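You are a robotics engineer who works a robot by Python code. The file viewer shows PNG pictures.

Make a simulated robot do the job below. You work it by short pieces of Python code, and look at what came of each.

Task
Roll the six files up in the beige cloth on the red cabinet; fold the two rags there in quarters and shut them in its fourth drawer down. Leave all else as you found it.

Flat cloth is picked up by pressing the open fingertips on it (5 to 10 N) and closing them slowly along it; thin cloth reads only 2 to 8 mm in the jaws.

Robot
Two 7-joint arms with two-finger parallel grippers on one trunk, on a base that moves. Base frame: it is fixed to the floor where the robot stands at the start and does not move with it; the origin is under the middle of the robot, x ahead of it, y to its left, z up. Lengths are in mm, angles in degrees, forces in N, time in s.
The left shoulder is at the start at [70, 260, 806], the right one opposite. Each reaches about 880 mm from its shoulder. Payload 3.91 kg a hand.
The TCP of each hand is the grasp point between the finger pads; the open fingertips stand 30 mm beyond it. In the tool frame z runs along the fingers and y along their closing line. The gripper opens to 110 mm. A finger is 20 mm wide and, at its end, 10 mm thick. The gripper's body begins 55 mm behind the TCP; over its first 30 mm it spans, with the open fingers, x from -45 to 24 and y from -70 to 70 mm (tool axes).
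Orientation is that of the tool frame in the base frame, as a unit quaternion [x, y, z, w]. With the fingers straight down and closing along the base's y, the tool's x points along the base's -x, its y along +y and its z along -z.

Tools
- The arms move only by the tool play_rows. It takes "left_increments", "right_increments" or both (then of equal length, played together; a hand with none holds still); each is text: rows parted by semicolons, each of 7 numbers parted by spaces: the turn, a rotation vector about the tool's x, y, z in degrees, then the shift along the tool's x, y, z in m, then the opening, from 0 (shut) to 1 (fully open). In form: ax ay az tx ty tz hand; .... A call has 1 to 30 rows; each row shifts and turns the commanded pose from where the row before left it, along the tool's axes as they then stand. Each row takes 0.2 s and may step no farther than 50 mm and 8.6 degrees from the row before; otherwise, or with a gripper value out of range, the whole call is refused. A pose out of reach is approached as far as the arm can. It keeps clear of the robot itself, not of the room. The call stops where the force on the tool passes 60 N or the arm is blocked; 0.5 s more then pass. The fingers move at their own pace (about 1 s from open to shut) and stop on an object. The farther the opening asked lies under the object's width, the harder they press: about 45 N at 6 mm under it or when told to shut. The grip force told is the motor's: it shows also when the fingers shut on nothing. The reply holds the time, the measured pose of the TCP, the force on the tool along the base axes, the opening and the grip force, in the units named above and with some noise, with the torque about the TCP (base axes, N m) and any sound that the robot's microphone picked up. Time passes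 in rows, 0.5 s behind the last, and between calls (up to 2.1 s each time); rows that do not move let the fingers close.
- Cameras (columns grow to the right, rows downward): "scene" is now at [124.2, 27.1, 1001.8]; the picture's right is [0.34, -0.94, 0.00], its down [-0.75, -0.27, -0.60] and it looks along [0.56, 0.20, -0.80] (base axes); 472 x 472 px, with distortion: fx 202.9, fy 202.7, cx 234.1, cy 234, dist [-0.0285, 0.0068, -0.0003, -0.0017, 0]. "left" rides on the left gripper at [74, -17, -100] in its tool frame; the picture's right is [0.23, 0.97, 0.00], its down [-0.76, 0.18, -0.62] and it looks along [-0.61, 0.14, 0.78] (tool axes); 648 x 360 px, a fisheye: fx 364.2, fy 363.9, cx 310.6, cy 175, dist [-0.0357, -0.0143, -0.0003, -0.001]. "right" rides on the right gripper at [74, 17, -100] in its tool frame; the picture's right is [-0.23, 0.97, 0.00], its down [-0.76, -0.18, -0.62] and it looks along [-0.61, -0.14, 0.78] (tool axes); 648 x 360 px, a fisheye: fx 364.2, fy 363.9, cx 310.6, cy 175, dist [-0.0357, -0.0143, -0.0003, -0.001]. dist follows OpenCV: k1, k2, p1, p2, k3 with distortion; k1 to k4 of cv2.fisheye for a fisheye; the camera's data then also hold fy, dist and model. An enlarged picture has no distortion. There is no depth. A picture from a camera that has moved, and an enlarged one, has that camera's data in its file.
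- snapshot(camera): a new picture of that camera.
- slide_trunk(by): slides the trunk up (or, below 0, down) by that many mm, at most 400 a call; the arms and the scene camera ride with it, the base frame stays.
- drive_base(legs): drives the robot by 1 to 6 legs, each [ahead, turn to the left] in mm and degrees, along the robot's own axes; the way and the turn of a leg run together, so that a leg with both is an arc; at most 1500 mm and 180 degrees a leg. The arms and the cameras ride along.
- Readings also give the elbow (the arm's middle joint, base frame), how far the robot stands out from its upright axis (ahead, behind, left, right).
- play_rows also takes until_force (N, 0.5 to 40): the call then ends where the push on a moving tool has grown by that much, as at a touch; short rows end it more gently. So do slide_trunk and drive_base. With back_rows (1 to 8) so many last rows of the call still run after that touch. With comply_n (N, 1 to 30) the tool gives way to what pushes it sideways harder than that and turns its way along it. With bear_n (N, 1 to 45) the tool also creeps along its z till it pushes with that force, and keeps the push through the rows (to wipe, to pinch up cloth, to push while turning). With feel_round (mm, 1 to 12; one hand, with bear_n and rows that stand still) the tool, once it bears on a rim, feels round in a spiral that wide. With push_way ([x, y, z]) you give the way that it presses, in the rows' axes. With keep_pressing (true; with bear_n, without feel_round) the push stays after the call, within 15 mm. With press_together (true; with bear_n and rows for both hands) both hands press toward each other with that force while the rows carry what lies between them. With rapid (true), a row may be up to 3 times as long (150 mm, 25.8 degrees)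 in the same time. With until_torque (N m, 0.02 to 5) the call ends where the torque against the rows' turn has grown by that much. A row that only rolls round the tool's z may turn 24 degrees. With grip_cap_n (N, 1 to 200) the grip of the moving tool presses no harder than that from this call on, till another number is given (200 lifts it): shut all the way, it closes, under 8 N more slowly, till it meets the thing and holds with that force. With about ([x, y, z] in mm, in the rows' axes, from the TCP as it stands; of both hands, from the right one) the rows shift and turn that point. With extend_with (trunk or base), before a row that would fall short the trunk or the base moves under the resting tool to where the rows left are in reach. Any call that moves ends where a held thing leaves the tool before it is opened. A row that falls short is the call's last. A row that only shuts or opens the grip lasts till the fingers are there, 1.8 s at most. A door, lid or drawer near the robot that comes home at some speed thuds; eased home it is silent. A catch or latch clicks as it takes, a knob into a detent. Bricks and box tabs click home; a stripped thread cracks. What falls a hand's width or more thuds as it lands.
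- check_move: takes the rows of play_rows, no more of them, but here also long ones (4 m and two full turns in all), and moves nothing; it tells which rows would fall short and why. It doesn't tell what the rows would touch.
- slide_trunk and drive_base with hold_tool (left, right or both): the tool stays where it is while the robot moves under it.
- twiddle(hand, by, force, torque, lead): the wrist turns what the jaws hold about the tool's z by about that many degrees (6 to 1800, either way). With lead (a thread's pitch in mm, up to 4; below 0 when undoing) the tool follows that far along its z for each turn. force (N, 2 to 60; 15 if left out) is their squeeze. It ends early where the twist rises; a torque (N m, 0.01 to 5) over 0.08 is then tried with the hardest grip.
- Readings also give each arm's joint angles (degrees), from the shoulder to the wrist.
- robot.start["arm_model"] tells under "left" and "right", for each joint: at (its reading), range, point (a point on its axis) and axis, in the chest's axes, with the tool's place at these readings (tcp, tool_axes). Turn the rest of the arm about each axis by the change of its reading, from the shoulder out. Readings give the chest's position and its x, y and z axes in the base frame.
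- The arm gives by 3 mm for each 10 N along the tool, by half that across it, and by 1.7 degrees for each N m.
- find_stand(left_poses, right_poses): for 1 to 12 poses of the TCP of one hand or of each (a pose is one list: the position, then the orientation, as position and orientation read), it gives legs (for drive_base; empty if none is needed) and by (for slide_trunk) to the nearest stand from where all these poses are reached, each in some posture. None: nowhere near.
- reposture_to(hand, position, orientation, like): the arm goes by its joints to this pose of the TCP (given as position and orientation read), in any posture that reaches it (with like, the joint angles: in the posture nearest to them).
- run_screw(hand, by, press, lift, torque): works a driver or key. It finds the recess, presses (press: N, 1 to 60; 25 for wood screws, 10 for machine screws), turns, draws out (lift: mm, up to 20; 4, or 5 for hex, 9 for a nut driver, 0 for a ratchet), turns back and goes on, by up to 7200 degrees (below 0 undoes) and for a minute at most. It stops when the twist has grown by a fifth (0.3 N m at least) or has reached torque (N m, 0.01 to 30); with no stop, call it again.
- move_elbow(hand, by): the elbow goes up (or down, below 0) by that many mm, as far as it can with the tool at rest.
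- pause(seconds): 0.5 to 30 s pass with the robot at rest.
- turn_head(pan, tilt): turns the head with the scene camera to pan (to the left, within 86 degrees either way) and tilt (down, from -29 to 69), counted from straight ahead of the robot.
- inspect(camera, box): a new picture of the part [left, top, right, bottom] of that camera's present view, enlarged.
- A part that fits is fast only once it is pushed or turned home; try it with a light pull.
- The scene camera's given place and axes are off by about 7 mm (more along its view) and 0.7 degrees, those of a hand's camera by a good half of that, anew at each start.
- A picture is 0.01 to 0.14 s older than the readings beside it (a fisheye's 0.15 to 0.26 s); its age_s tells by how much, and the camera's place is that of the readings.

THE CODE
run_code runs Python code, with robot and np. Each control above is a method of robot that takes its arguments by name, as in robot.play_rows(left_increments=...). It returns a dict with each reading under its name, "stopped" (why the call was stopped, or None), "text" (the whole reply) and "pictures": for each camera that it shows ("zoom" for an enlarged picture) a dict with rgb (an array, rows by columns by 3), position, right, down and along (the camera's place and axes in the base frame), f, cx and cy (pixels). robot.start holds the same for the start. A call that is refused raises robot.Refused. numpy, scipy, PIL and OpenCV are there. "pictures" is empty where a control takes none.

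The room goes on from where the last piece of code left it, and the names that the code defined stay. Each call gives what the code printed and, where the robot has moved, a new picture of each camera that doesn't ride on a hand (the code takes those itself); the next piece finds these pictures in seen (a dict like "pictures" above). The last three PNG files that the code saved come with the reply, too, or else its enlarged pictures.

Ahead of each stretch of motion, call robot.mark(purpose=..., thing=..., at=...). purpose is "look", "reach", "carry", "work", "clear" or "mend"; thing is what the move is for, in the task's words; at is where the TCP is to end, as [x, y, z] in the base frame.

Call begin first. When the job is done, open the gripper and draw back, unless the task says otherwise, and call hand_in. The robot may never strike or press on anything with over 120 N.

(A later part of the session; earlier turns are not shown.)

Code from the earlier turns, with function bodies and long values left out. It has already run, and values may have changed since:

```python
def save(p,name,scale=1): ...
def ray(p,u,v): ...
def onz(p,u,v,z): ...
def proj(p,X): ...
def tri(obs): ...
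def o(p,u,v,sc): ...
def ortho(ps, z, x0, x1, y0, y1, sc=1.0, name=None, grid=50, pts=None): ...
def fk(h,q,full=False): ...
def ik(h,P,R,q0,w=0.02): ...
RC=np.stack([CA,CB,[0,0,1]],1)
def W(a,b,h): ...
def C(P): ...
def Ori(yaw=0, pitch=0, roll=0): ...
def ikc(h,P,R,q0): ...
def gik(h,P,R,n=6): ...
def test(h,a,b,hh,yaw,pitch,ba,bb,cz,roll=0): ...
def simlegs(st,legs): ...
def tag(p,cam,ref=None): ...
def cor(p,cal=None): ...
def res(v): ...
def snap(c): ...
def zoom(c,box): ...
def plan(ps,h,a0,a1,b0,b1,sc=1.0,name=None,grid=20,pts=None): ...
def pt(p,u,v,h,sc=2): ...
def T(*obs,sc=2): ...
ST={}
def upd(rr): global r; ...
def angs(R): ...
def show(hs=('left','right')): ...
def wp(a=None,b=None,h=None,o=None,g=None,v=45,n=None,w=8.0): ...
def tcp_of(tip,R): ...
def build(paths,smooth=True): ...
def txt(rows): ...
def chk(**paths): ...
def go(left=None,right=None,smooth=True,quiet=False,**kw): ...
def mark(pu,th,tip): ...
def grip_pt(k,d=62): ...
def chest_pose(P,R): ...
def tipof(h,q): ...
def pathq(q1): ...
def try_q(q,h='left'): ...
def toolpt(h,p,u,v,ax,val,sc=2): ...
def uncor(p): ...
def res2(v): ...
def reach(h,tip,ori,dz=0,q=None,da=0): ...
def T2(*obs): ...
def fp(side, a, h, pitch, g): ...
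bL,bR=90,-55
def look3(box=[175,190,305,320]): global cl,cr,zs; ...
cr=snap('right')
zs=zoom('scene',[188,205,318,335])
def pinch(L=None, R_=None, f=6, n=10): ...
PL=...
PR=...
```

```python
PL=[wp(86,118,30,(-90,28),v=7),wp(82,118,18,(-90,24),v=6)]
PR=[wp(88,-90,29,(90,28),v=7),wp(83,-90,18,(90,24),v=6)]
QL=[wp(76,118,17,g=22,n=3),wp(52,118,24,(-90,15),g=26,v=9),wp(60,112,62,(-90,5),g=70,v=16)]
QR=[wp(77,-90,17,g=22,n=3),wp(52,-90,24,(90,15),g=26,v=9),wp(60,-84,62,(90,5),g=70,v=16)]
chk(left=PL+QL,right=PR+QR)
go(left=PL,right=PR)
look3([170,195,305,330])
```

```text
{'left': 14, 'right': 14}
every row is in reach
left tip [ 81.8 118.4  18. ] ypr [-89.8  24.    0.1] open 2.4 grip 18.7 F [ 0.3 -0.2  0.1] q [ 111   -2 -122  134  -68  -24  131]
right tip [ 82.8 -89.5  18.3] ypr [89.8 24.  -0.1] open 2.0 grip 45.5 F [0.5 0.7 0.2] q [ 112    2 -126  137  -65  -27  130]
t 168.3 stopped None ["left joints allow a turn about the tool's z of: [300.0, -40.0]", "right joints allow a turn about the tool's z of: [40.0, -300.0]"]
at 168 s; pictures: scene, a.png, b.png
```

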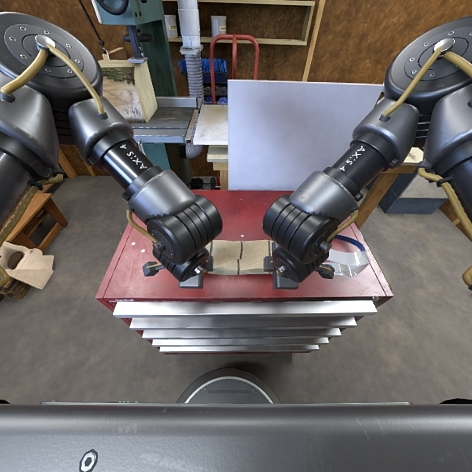

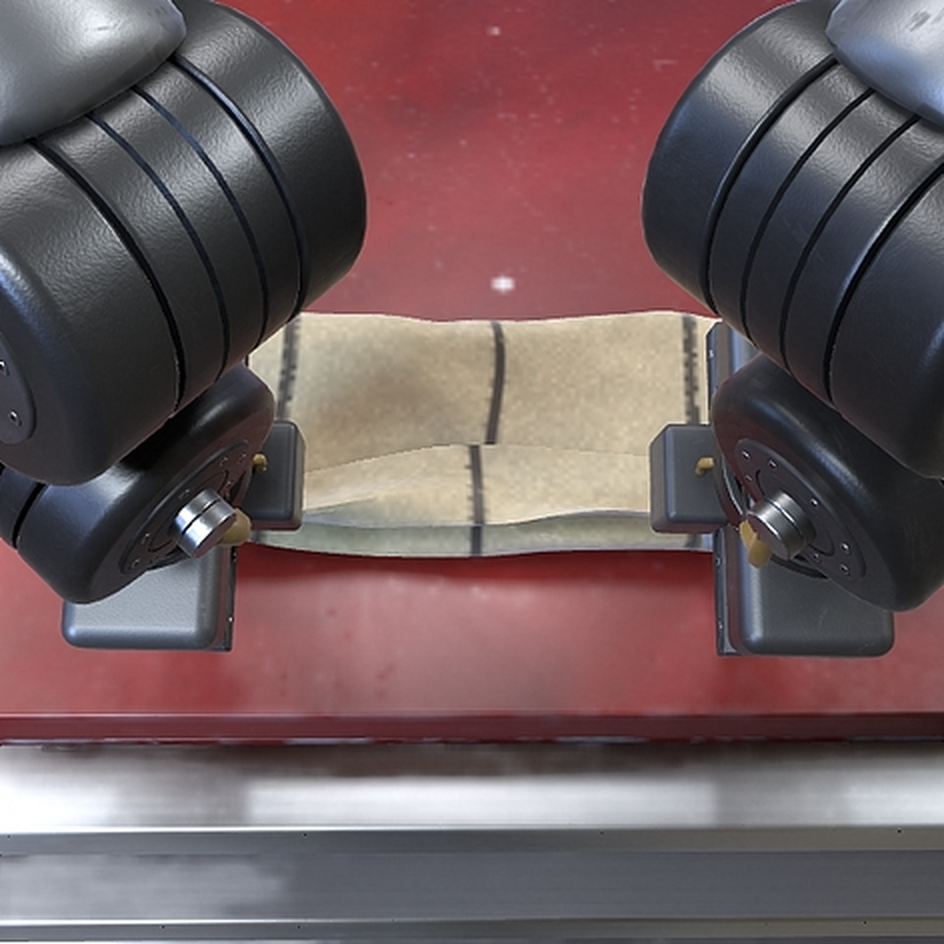

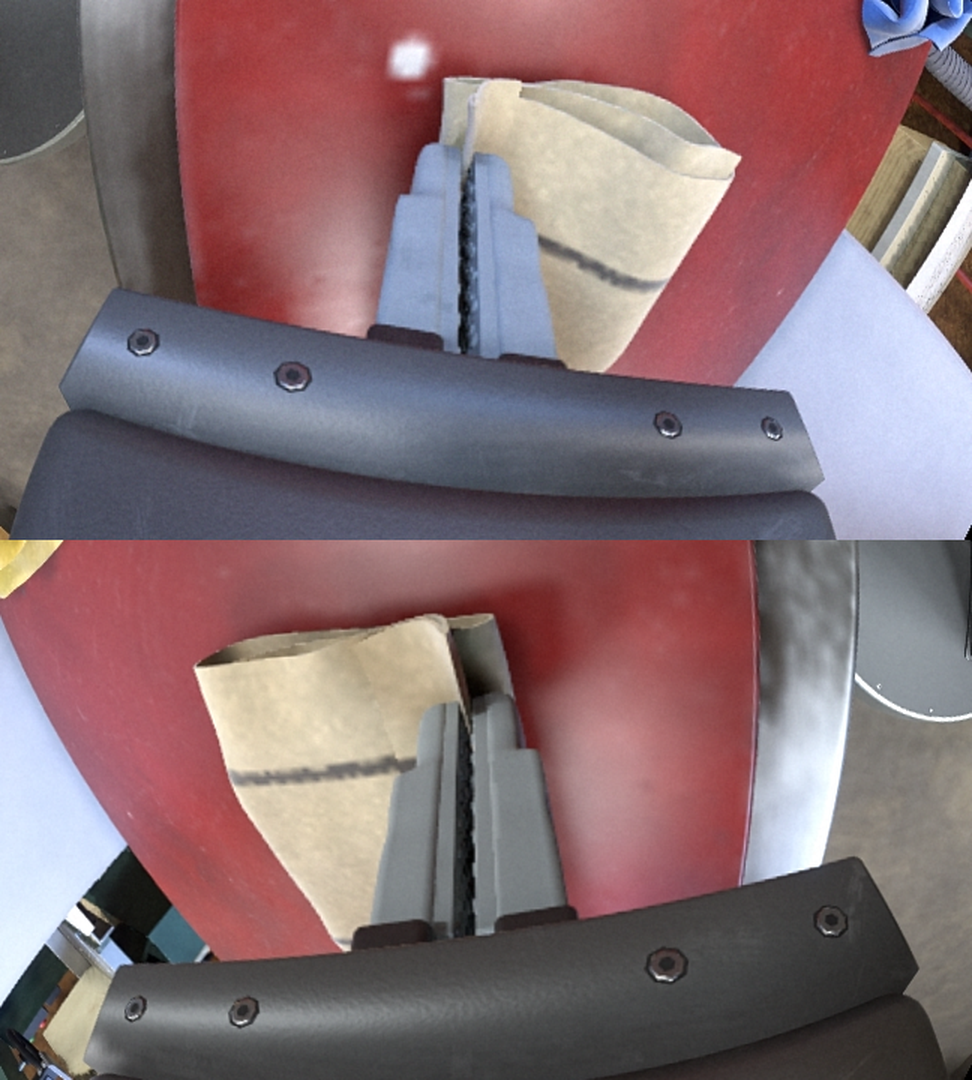

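```python
mark('clear','the outer end of the beige cloth',(60,112,62))
go(left=QL,right=QR)
look3([170,195,305,330])
```

```text
left tip [ 60.2 111.7  62.3] ypr [-90.1   5.2   0.2] open 70.0 grip 0.1 F [ 0.3 -0.  -0.1] q [ 116    8 -114  127  -61    4  115]
right tip [ 60.1 -84.8  62.2] ypr [90.2  4.9 -0.3] open 69.6 grip 0.0 F [ 0.3  0.5 -0.3] q [ 118   12 -118  130  -59    3  114]
t 170.6 stopped None ["left joints allow a turn about the tool's z of: [280.0, -50.0]", "right joints allow a turn about the tool's z of: [50.0, -280.0]"]
at 171 s; pictures: scene, a.png, b.png
```

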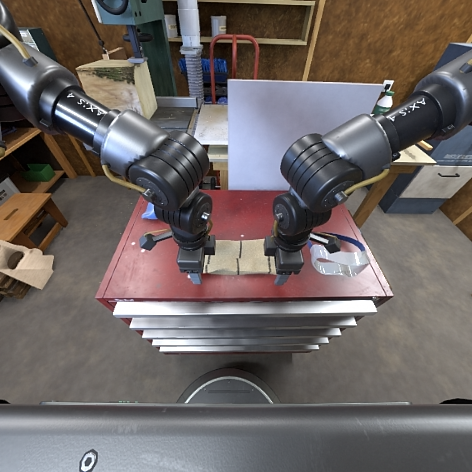

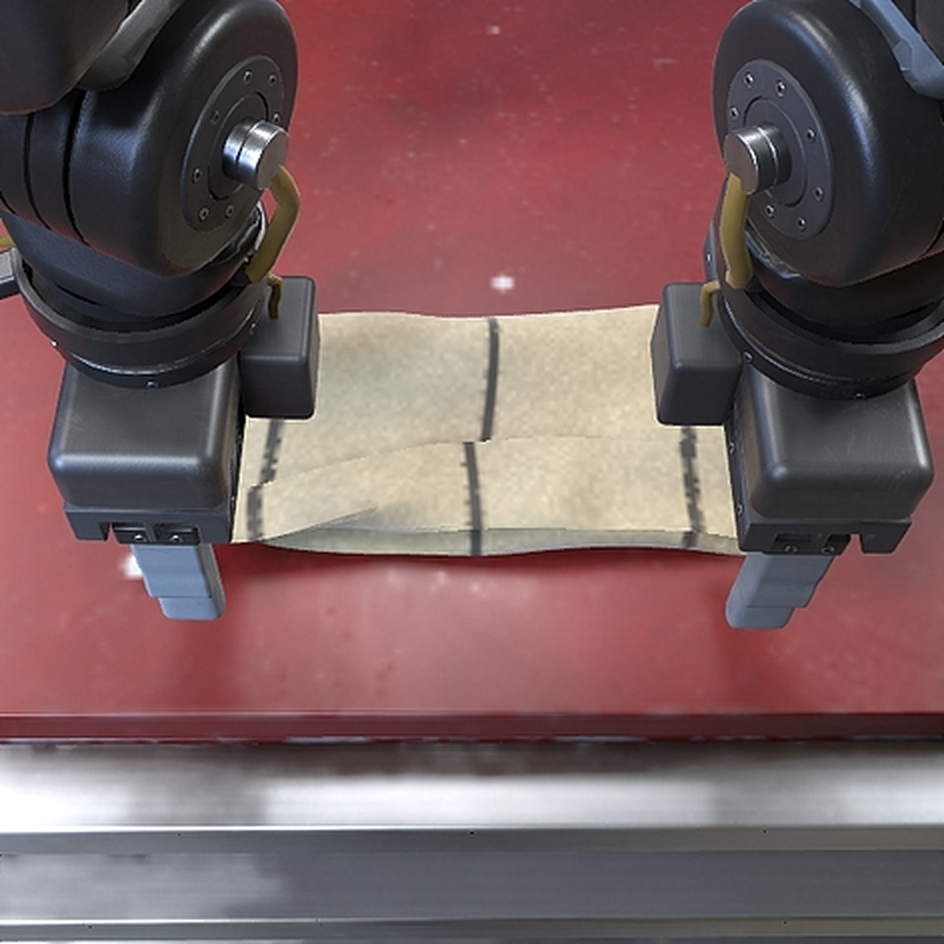

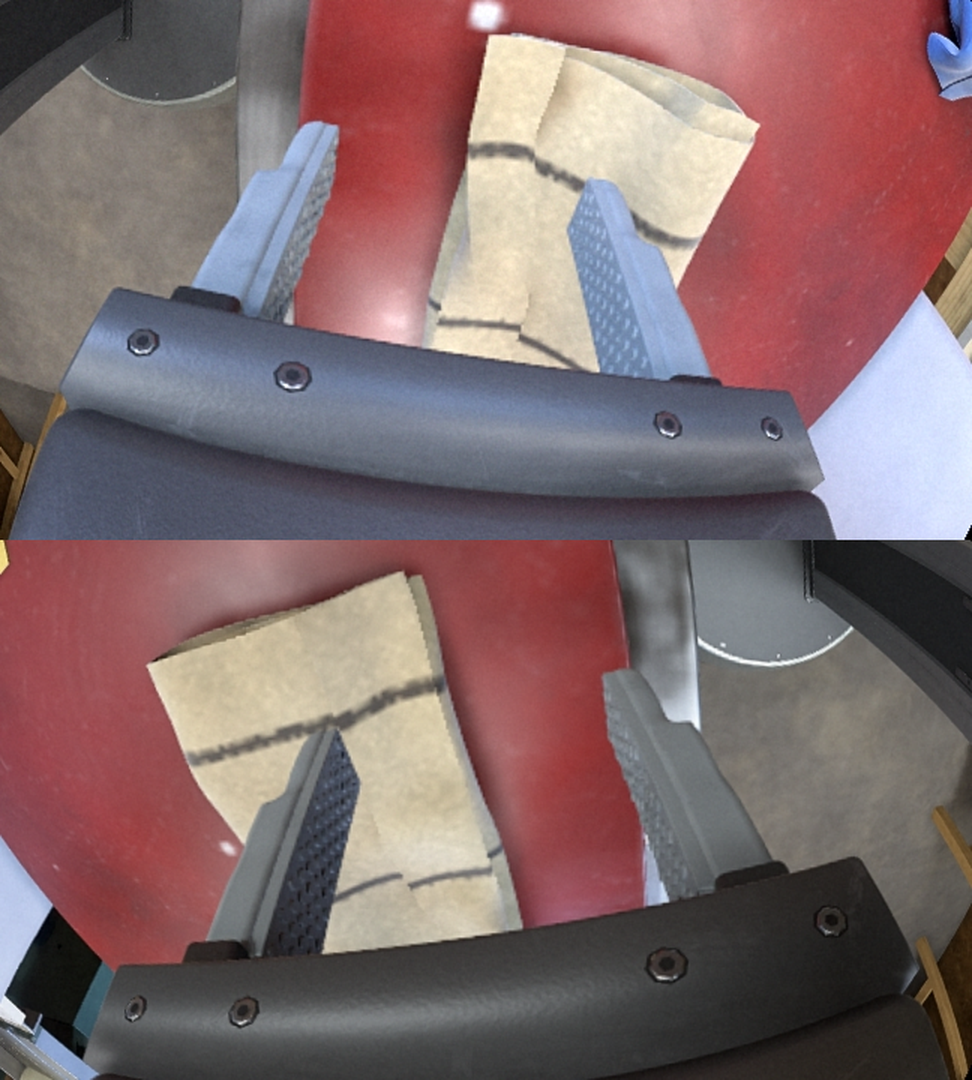

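```python
zl=zoom('left',[290,0,530,240]);zr=zoom('right',[90,10,370,290]);save(zl,'a.png',1.5);save(zr,'b.png',1.5)
zs=zoom('scene',[198,215,282,299]);save(zs,'c.png',2)
```

```text
at 171 s; pictures: a.png, b.png, c.png
```

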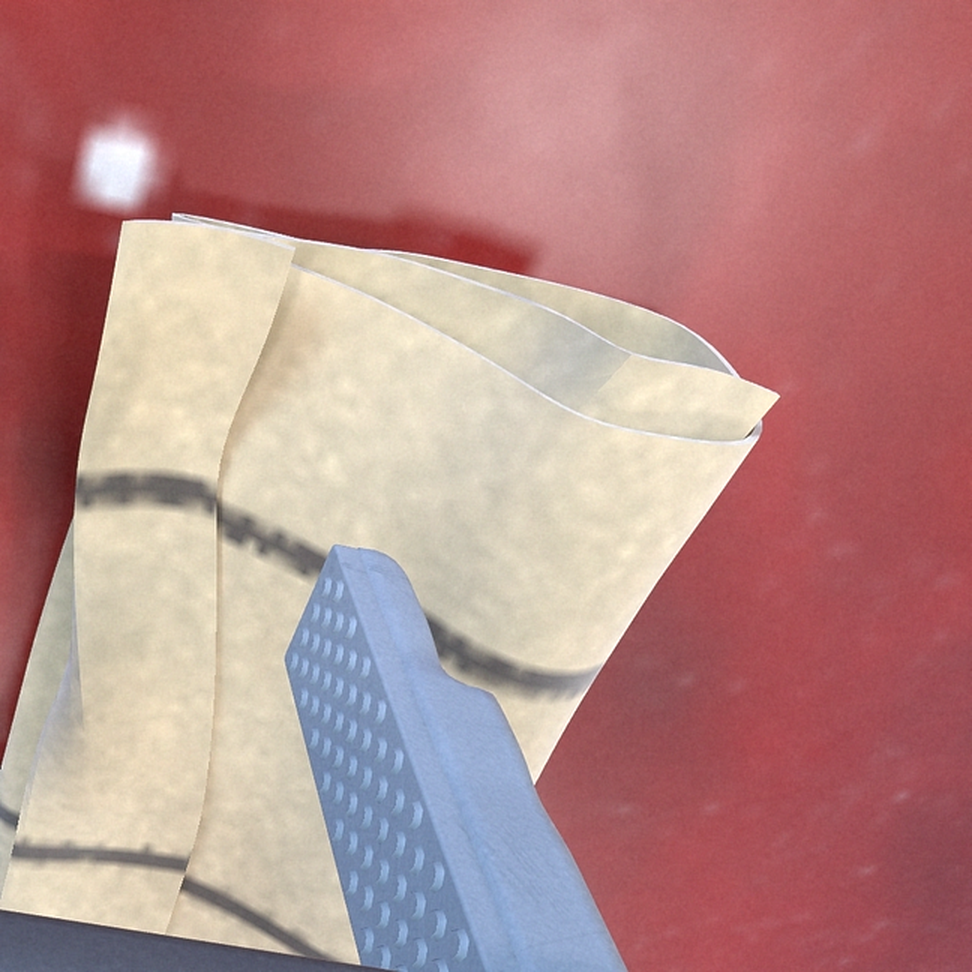

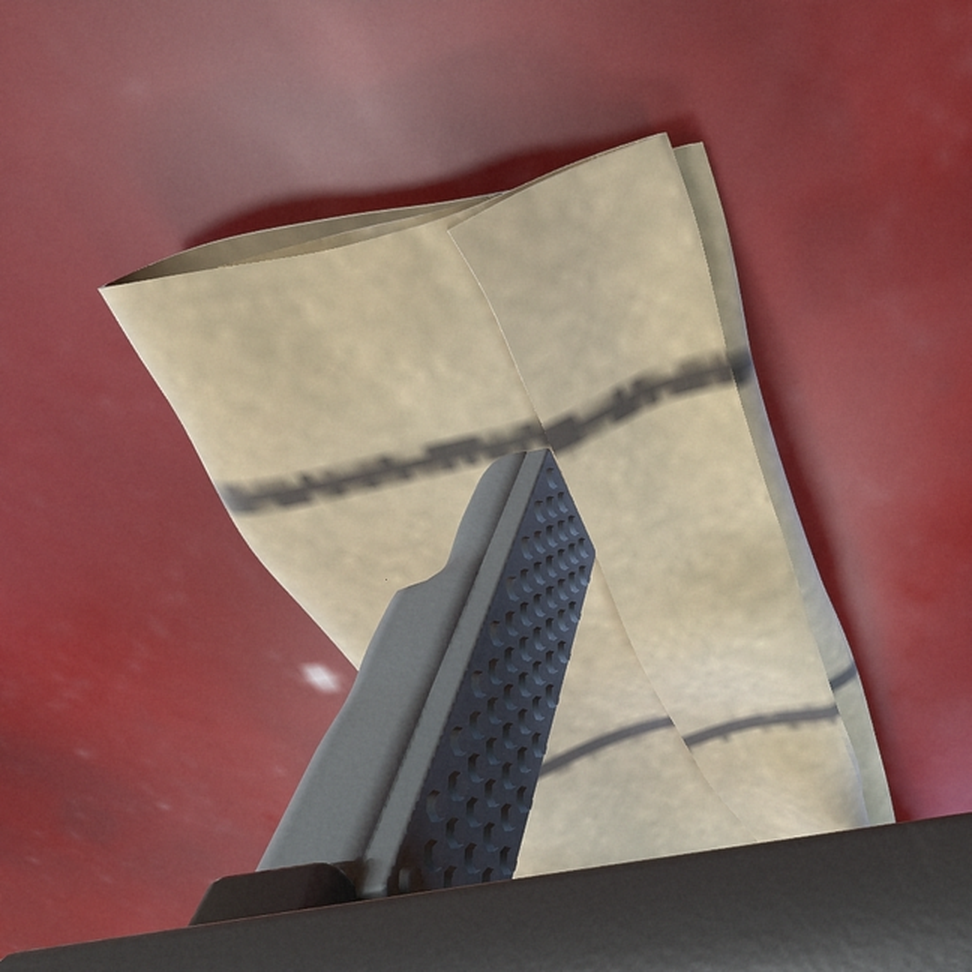

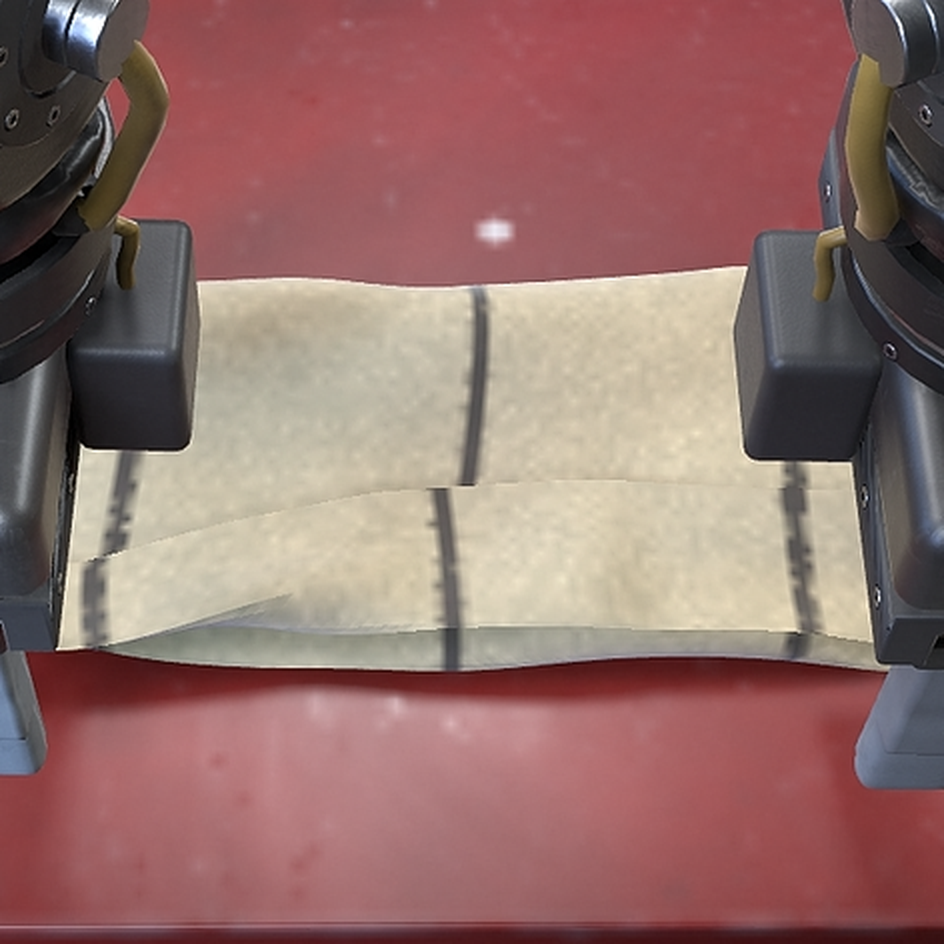

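```python
print('L hem edge',T2((zs,93,560,2),(zl,217,495,1.5)))
print('L crease',T2((zs,96,648,2),(zl,77,490,1.5)))
print('M hem edge',T2((zs,438,488,2),(zl,187,864,1.5),(zr,687,741,1.5)))
print('M crease',T2((zs,450,628,2),(zl,14,850,1.5),(zr,836,712,1.5)))
print('R hem edge',T2((zs,791,488,2),(zr,547,435,1.5)))
print('R crease',T2((zs,808,633,2),(zr,732,372,1.5)))
print('R fold',T2((zs,795,660,2),(zr,749,362,1.5)))
def onb(p,u,v,b,sc=1.5):
    oo,d=ray(p,(u+.5)/sc-.5,(v+.5)/sc-.5);oo=C(oo);d=RC.T@d;return (oo+d*(b-oo[1])/d[1]).round(1)
print('L stripe',[onb(zl,u,v,100) for u,v in ((77,490),(150,485),(217,495),(330,560),(430,620),(520,678),(598,672))])
print('R stripe',[onb(zr,u,v,-77) for u,v in ((749,362),(732,372),(620,405),(547,435),(400,468),(300,492),(225,495))])
print('L end',[onb(zl,u,v,149) for u,v in ((123,221),(173,214),(295,248),(420,320),(580,413),(760,430),(633,352),(779,397))])
print('R end',[onb(zr,u,v,-117) for u,v in ((704,143),(668,133),(448,232),(100,289))])
```

```text
L hem edge ([96.3, 103.2, 14.4], [1.1, 1.1])
L crease ([71.4, 99.7, 14.3], [1.3, 1.3])
M hem edge ([115.7, 16.4, 20.3], [0.6, 1.1, 0.7])
M crease ([76.9, 13.2, 18.0], [1.2, 1.3, 0.4])
R hem edge ([114.9, -74.4, 23.6], [0.1, 0.1])
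R crease ([78.5, -76.3, 14.2], [0.2, 0.2])
R fold ([76.4, -73.9, 5.4], [0.8, 0.8])
L stripe [array([ 72.1, 100. ,  16.5]), array([ 86.3, 100. ,   9.7]), array([ 99.2, 100. ,   9. ]), array([116.7, 100. ,  26.7]), array([130.6, 100. ,  41.8]), array([141.5, 100. ,  55.5]), array([158.4, 100. ,  50.2])]
R stripe [array([ 75.3, -77. ,  13. ]), array([ 78.3, -77. ,  15.9]), array([ 99.4, -77. ,  21.5]), array([112.2, -77. ,  28.6]), array([141.4, -77. ,  31.9]), array([161.6, -77. ,  34.8]), array([180.8, -77. ,  31. ])]
L end [array([ 65.2, 149. ,  34.8]), array([ 73.7, 149. ,  25.2]), array([ 91.4, 149. ,  28.8]), array([103.3, 149. ,  50.7]), array([115.6, 149. ,  74. ]), array([145.3, 149. ,  66.6]), array([138.8, 149. ,  44. ]), array([158.9, 149. ,  50.5])]
R end [array([  72.2, -117. ,   15. ]), array([  80.7, -117. ,    2.7]), array([ 111.2, -117. ,   33.7]), array([ 186.9, -117. ,   20.9])]
at 171 s; pictures: none, as the robot has not moved
```

```python
mark('reach','the roll of beige cloth',(140,bL,6))
go(left=[wp(138,bL,58,(-90,0),76,v=25),wp(141,bL,32,v=12)],right=[wp(153,bR,56,(90,0),76,v=25),wp(155,bR,29,v=12)],quiet=True)
go(right=[wp(h=20,v=2)],until_force=1.2)
look3([170,195,305,330])
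```

```text
right tip [155.1 -54.7  23.6] ypr [90.1 -0.2  0. ] open 76.8 grip 0.1 F [0.1 0.2 0.9] q [ 110    8 -122  102  -57   14   93]
t 174.2 stopped stopped in row 5 (right hand): the force on the tool changed by as much as was asked; the commanded pose now lies on the row's line, as far along as the tool got ["right joints allow a turn about the tool's z of: [80.0, -270.0]", "stopped in row 5 (right hand): the force on the tool changed by as much as was asked; the commanded pose now lies on the row's line, as far along as the tool got"]
at 174 s; pictures: scene, a.png, b.png
```

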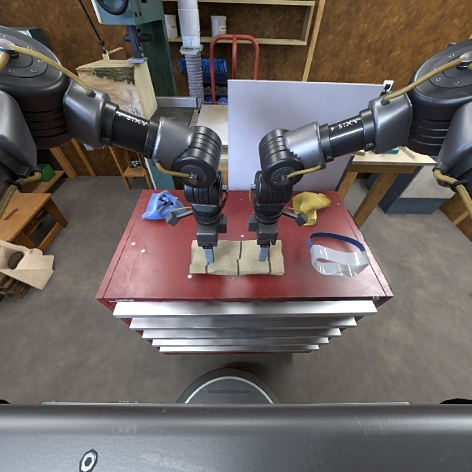

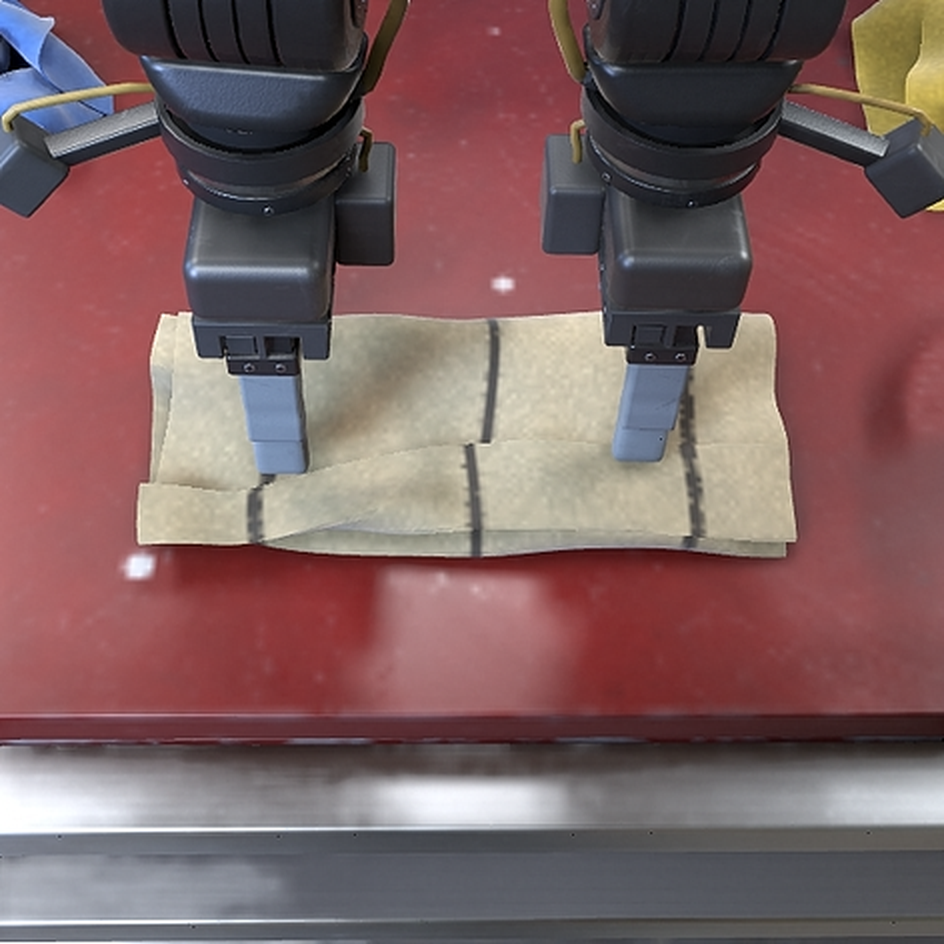

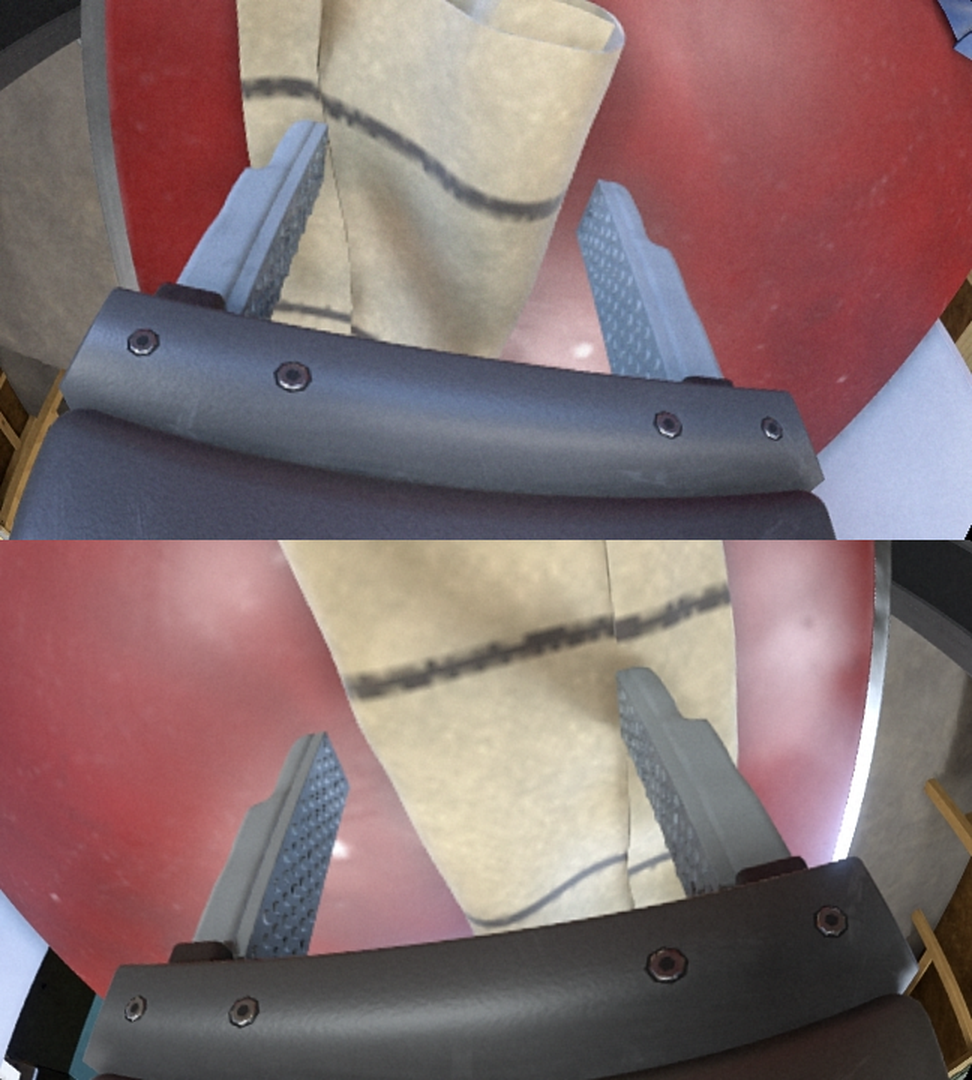

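```python
go(left=[wp(140,bL,24,n=4),wp(139,bL,16,n=3),wp(138,bL,7,v=4),wp(n=1)],right=[wp(147,bR,22.8,g=91,n=4),wp(139,bR,18,g=105,n=3),wp(138,bR,7,v=4),wp(n=1)],until_force=6)
look3([170,195,305,330])
```

```text
left tip [138.   89.3   9.5] ypr [-89.7  -0.1  -0.2] open 76.0 grip 0.2 F [ 0.3  0.1 -0.2] q [ 107    5 -119  102  -60   11   96]
right tip [138.4 -55.    8.4] ypr [90.1 -0.2  0. ] open 104.8 grip 0.1 F [-0.1  0.3 -0.1] q [ 108    8 -122  105  -57   10   95]
t 177.0 stopped stopped in row 11 (left hand): the force on the tool changed by as much as was asked; the commanded pose now lies on the row's line, as far along as the tool got ["left joints allow a turn about the tool's z of: [280.0, -80.0]", "right joints allow a turn about the tool's z of: [80.0, -270.0]", "stopped in row 11 (left hand): the force on the tool changed by as much as was asked; the commanded pose now lies on the row's line, as far along as the tool got"]
at 177 s; pictures: scene, a.png, b.png
```

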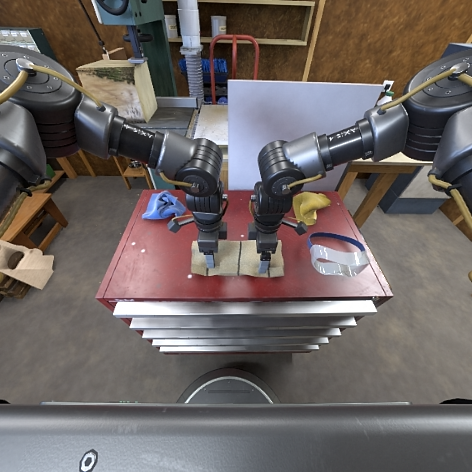

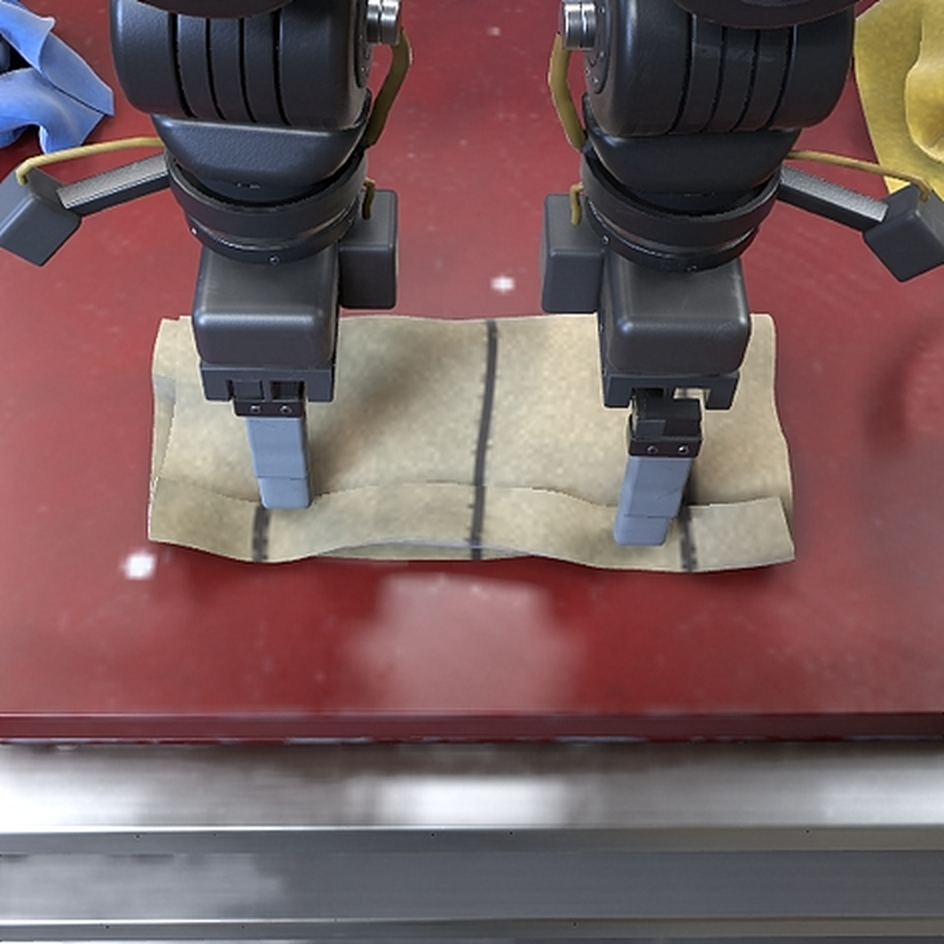

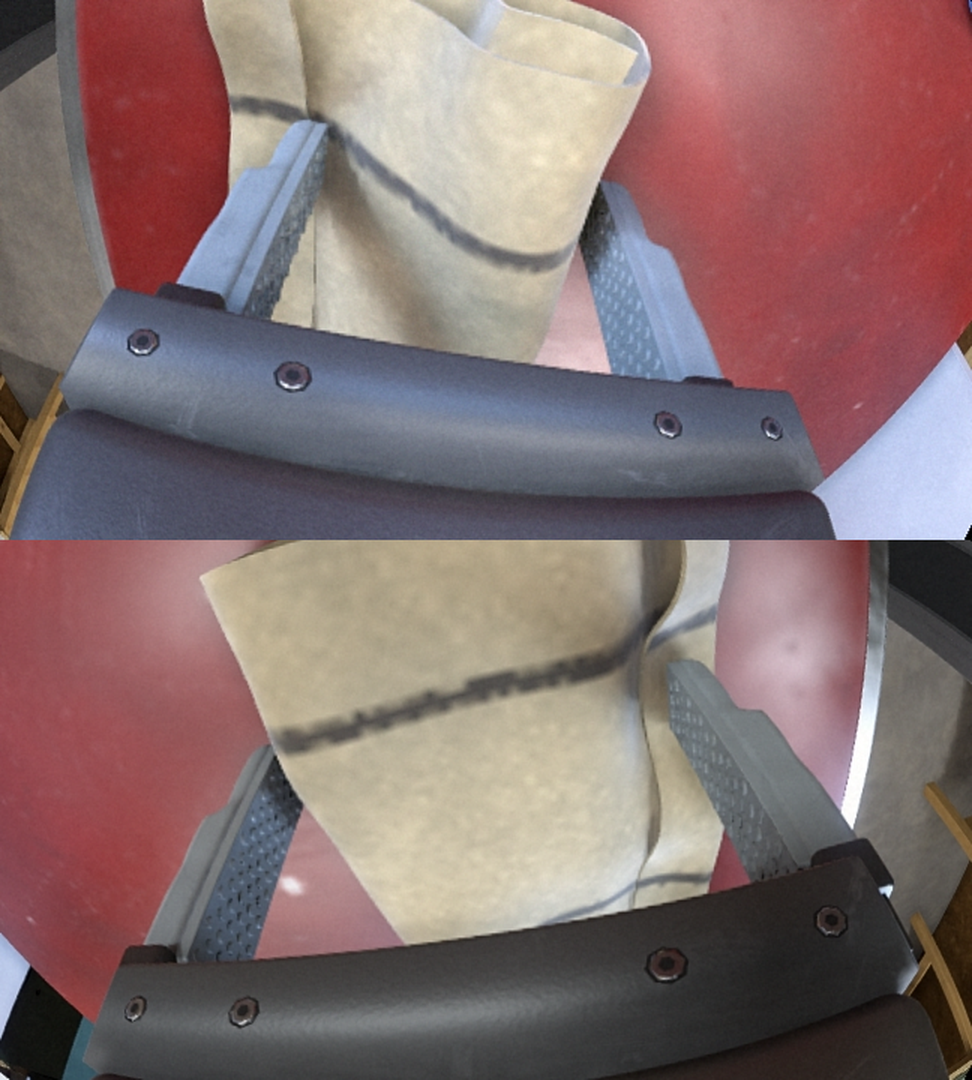

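```python
mark('work','gather the roll of beige cloth',(131,bR,8.5))
ST['left']['g']=76;ST['right']['g']=105
go(left=[wp(n=2),wp(136,bL,9.5,g=72,n=3),wp(135,bL,9.5,g=68,n=3)],right=[wp(138,bR,14,(90,-7),n=2),wp(141,bR,13.5,g=84,n=3),wp(139,bR,9,(90,0),g=81,n=3)],grip_cap_n=12,smooth=False)
look3([170,195,305,330])
```

```text
left tip [136.   90.2   9. ] ypr [-89.6  -0.1  -0.2] open 67.0 grip 0.5 F [0.6 0.1 0.1] q [ 107    5 -119  102  -60   10   96]
right tip [139.4 -54.5   9. ] ypr [89.9 -0.3 -0.1] open 81.0 grip 0.1 F [ 0.1  0.1 -0.4] q [ 108    8 -122  105  -58   10   95]
t 179.0 stopped None ["left joints allow a turn about the tool's z of: [280.0, -80.0]", "right joints allow a turn about the tool's z of: [80.0, -270.0]"]
at 179 s; pictures: scene, a.png, b.png
```

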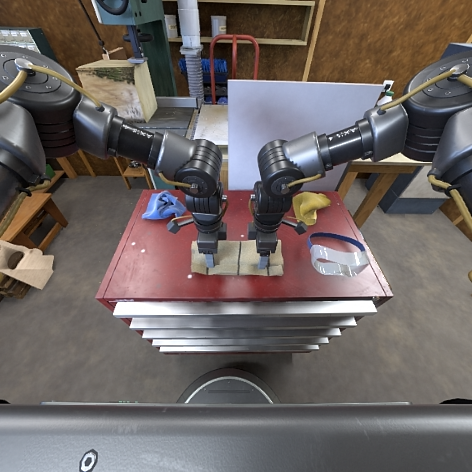

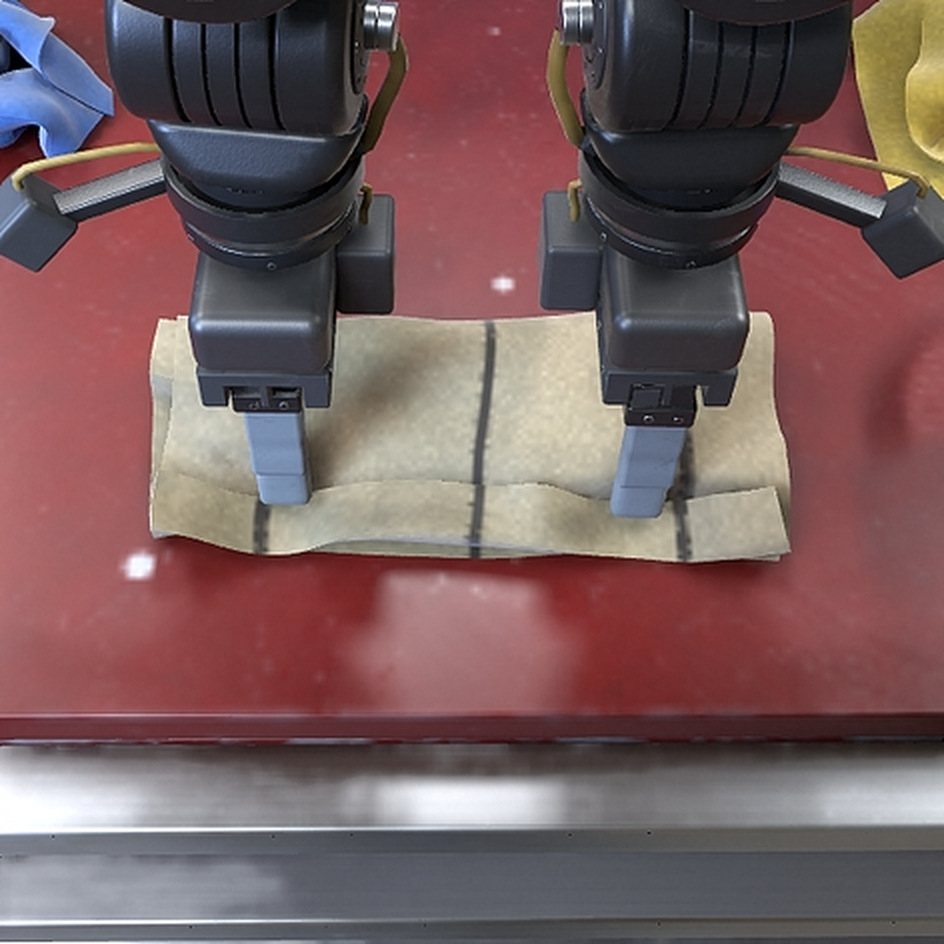

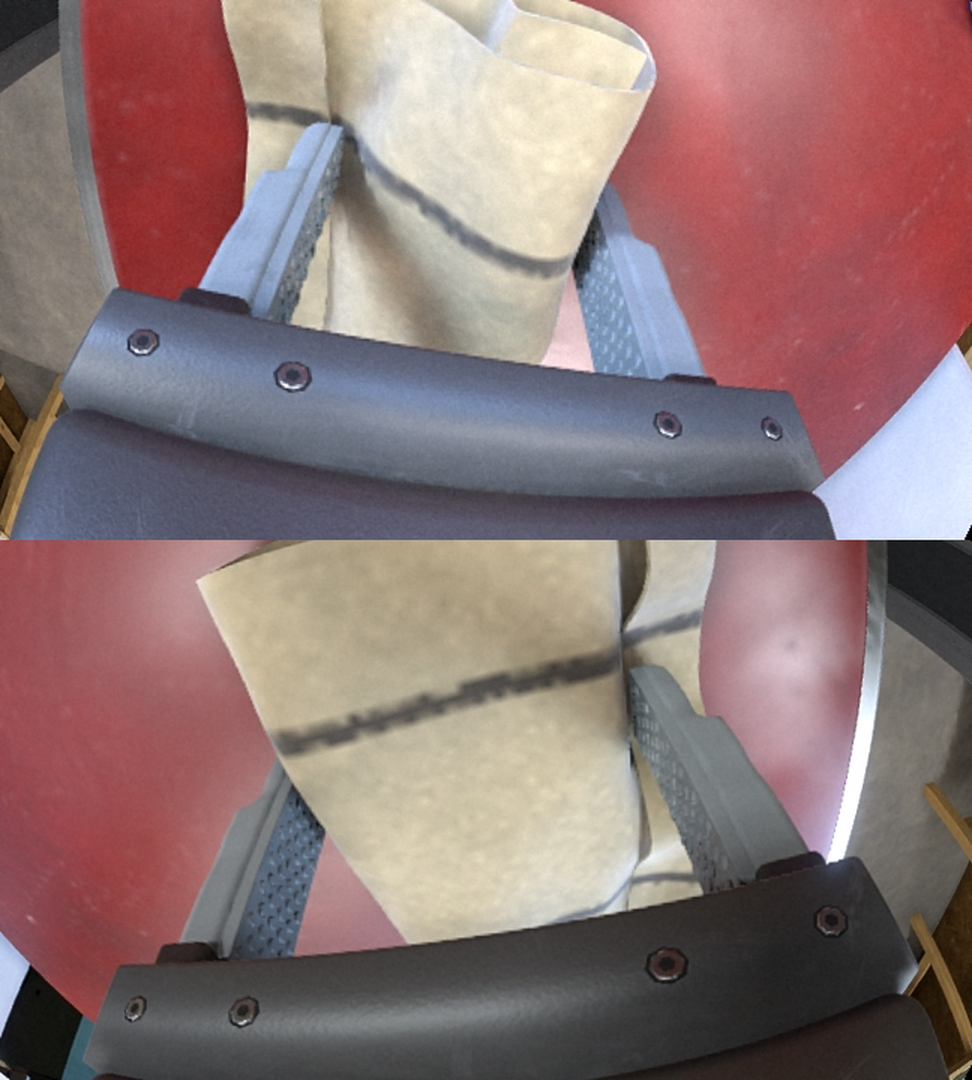

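```python
go(left=[wp(131,bL,9.5,g=50,n=7),wp(n=2)],right=[wp(131,bR,9,g=56,n=7),wp(n=2)])
look3([170,195,305,330])
```

```text
left tip [130.4  90.1  10. ] ypr [-89.6  -0.2  -0.2] open 48.6 grip 0.7 F [0.6 0.  0.2] q [ 107    5 -119  104  -60   10   97]
right tip [130.7 -55.7   8.9] ypr [89.9 -0.1 -0.1] open 56.0 grip 0.8 F [-0.2  0.3 -0.1] q [ 108    8 -121  107  -58    9   97]
t 181.1 stopped stopped in row 9 (left hand): the held thing left the tool; the commanded pose is now the measured one ["left joints allow a turn about the tool's z of: [280.0, -80.0]", "right joints allow a turn about the tool's z of: [80.0, -270.0]", 'stopped in row 9 (left hand): the held thing left the tool; the commanded pose is now the measured one']
at 181 s; pictures: scene, a.png, b.png
```

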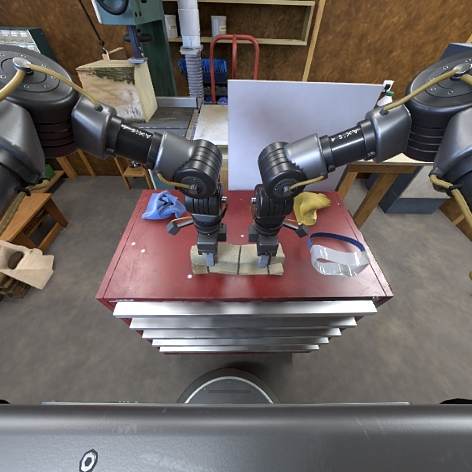

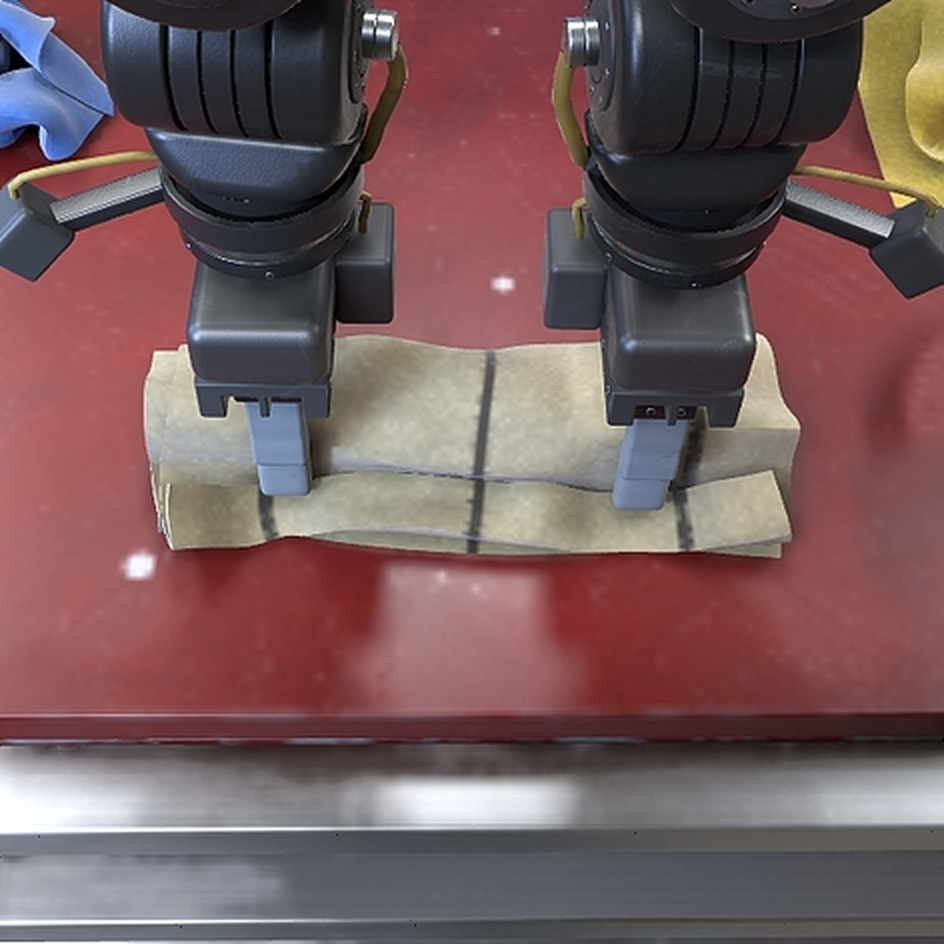

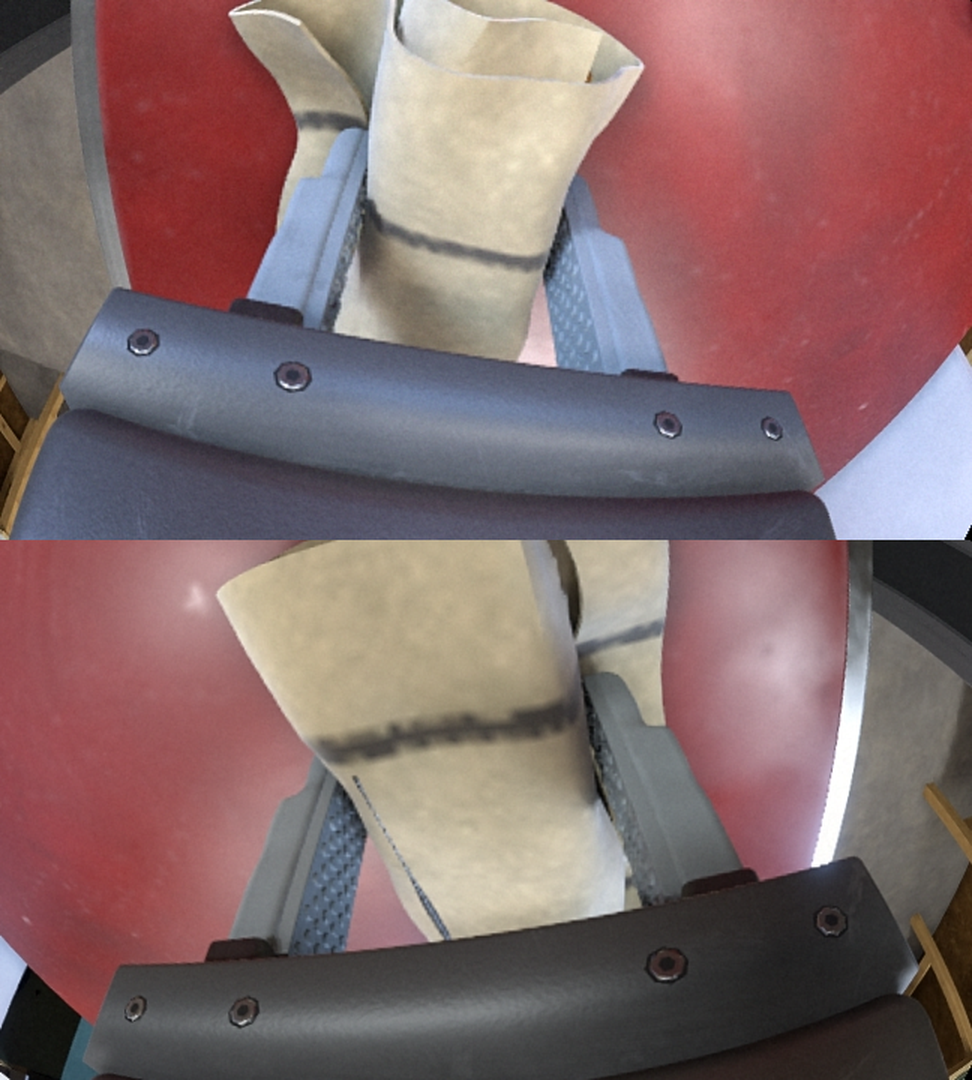

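```python
ST['left']['g']=48.6;ST['right']['g']=56
go(left=[wp(129,bL,9.5,g=36,n=4),wp(n=2)],right=[wp(129,bR,9,g=40,n=4),wp(n=2)])
look3([170,195,305,330])
```

```text
left tip [130.2  90.5  10.2] ypr [-89.4  -0.1  -0.2] open 41.2 grip 7.8 F [2.4 0.8 2.2] q [ 107    5 -118  104  -60   10   97]
right tip [129.  -55.1   8.7] ypr [90.3 -0.3 -0.2] open 49.8 grip 10.5 F [-1.2 -0.6  0.6] q [ 108    8 -121  107  -58    9   97]
t 183.0 stopped None ["left joints allow a turn about the tool's z of: [280.0, -80.0]", "right joints allow a turn about the tool's z of: [80.0, -270.0]"]
at 183 s; pictures: scene, a.png, b.png
```

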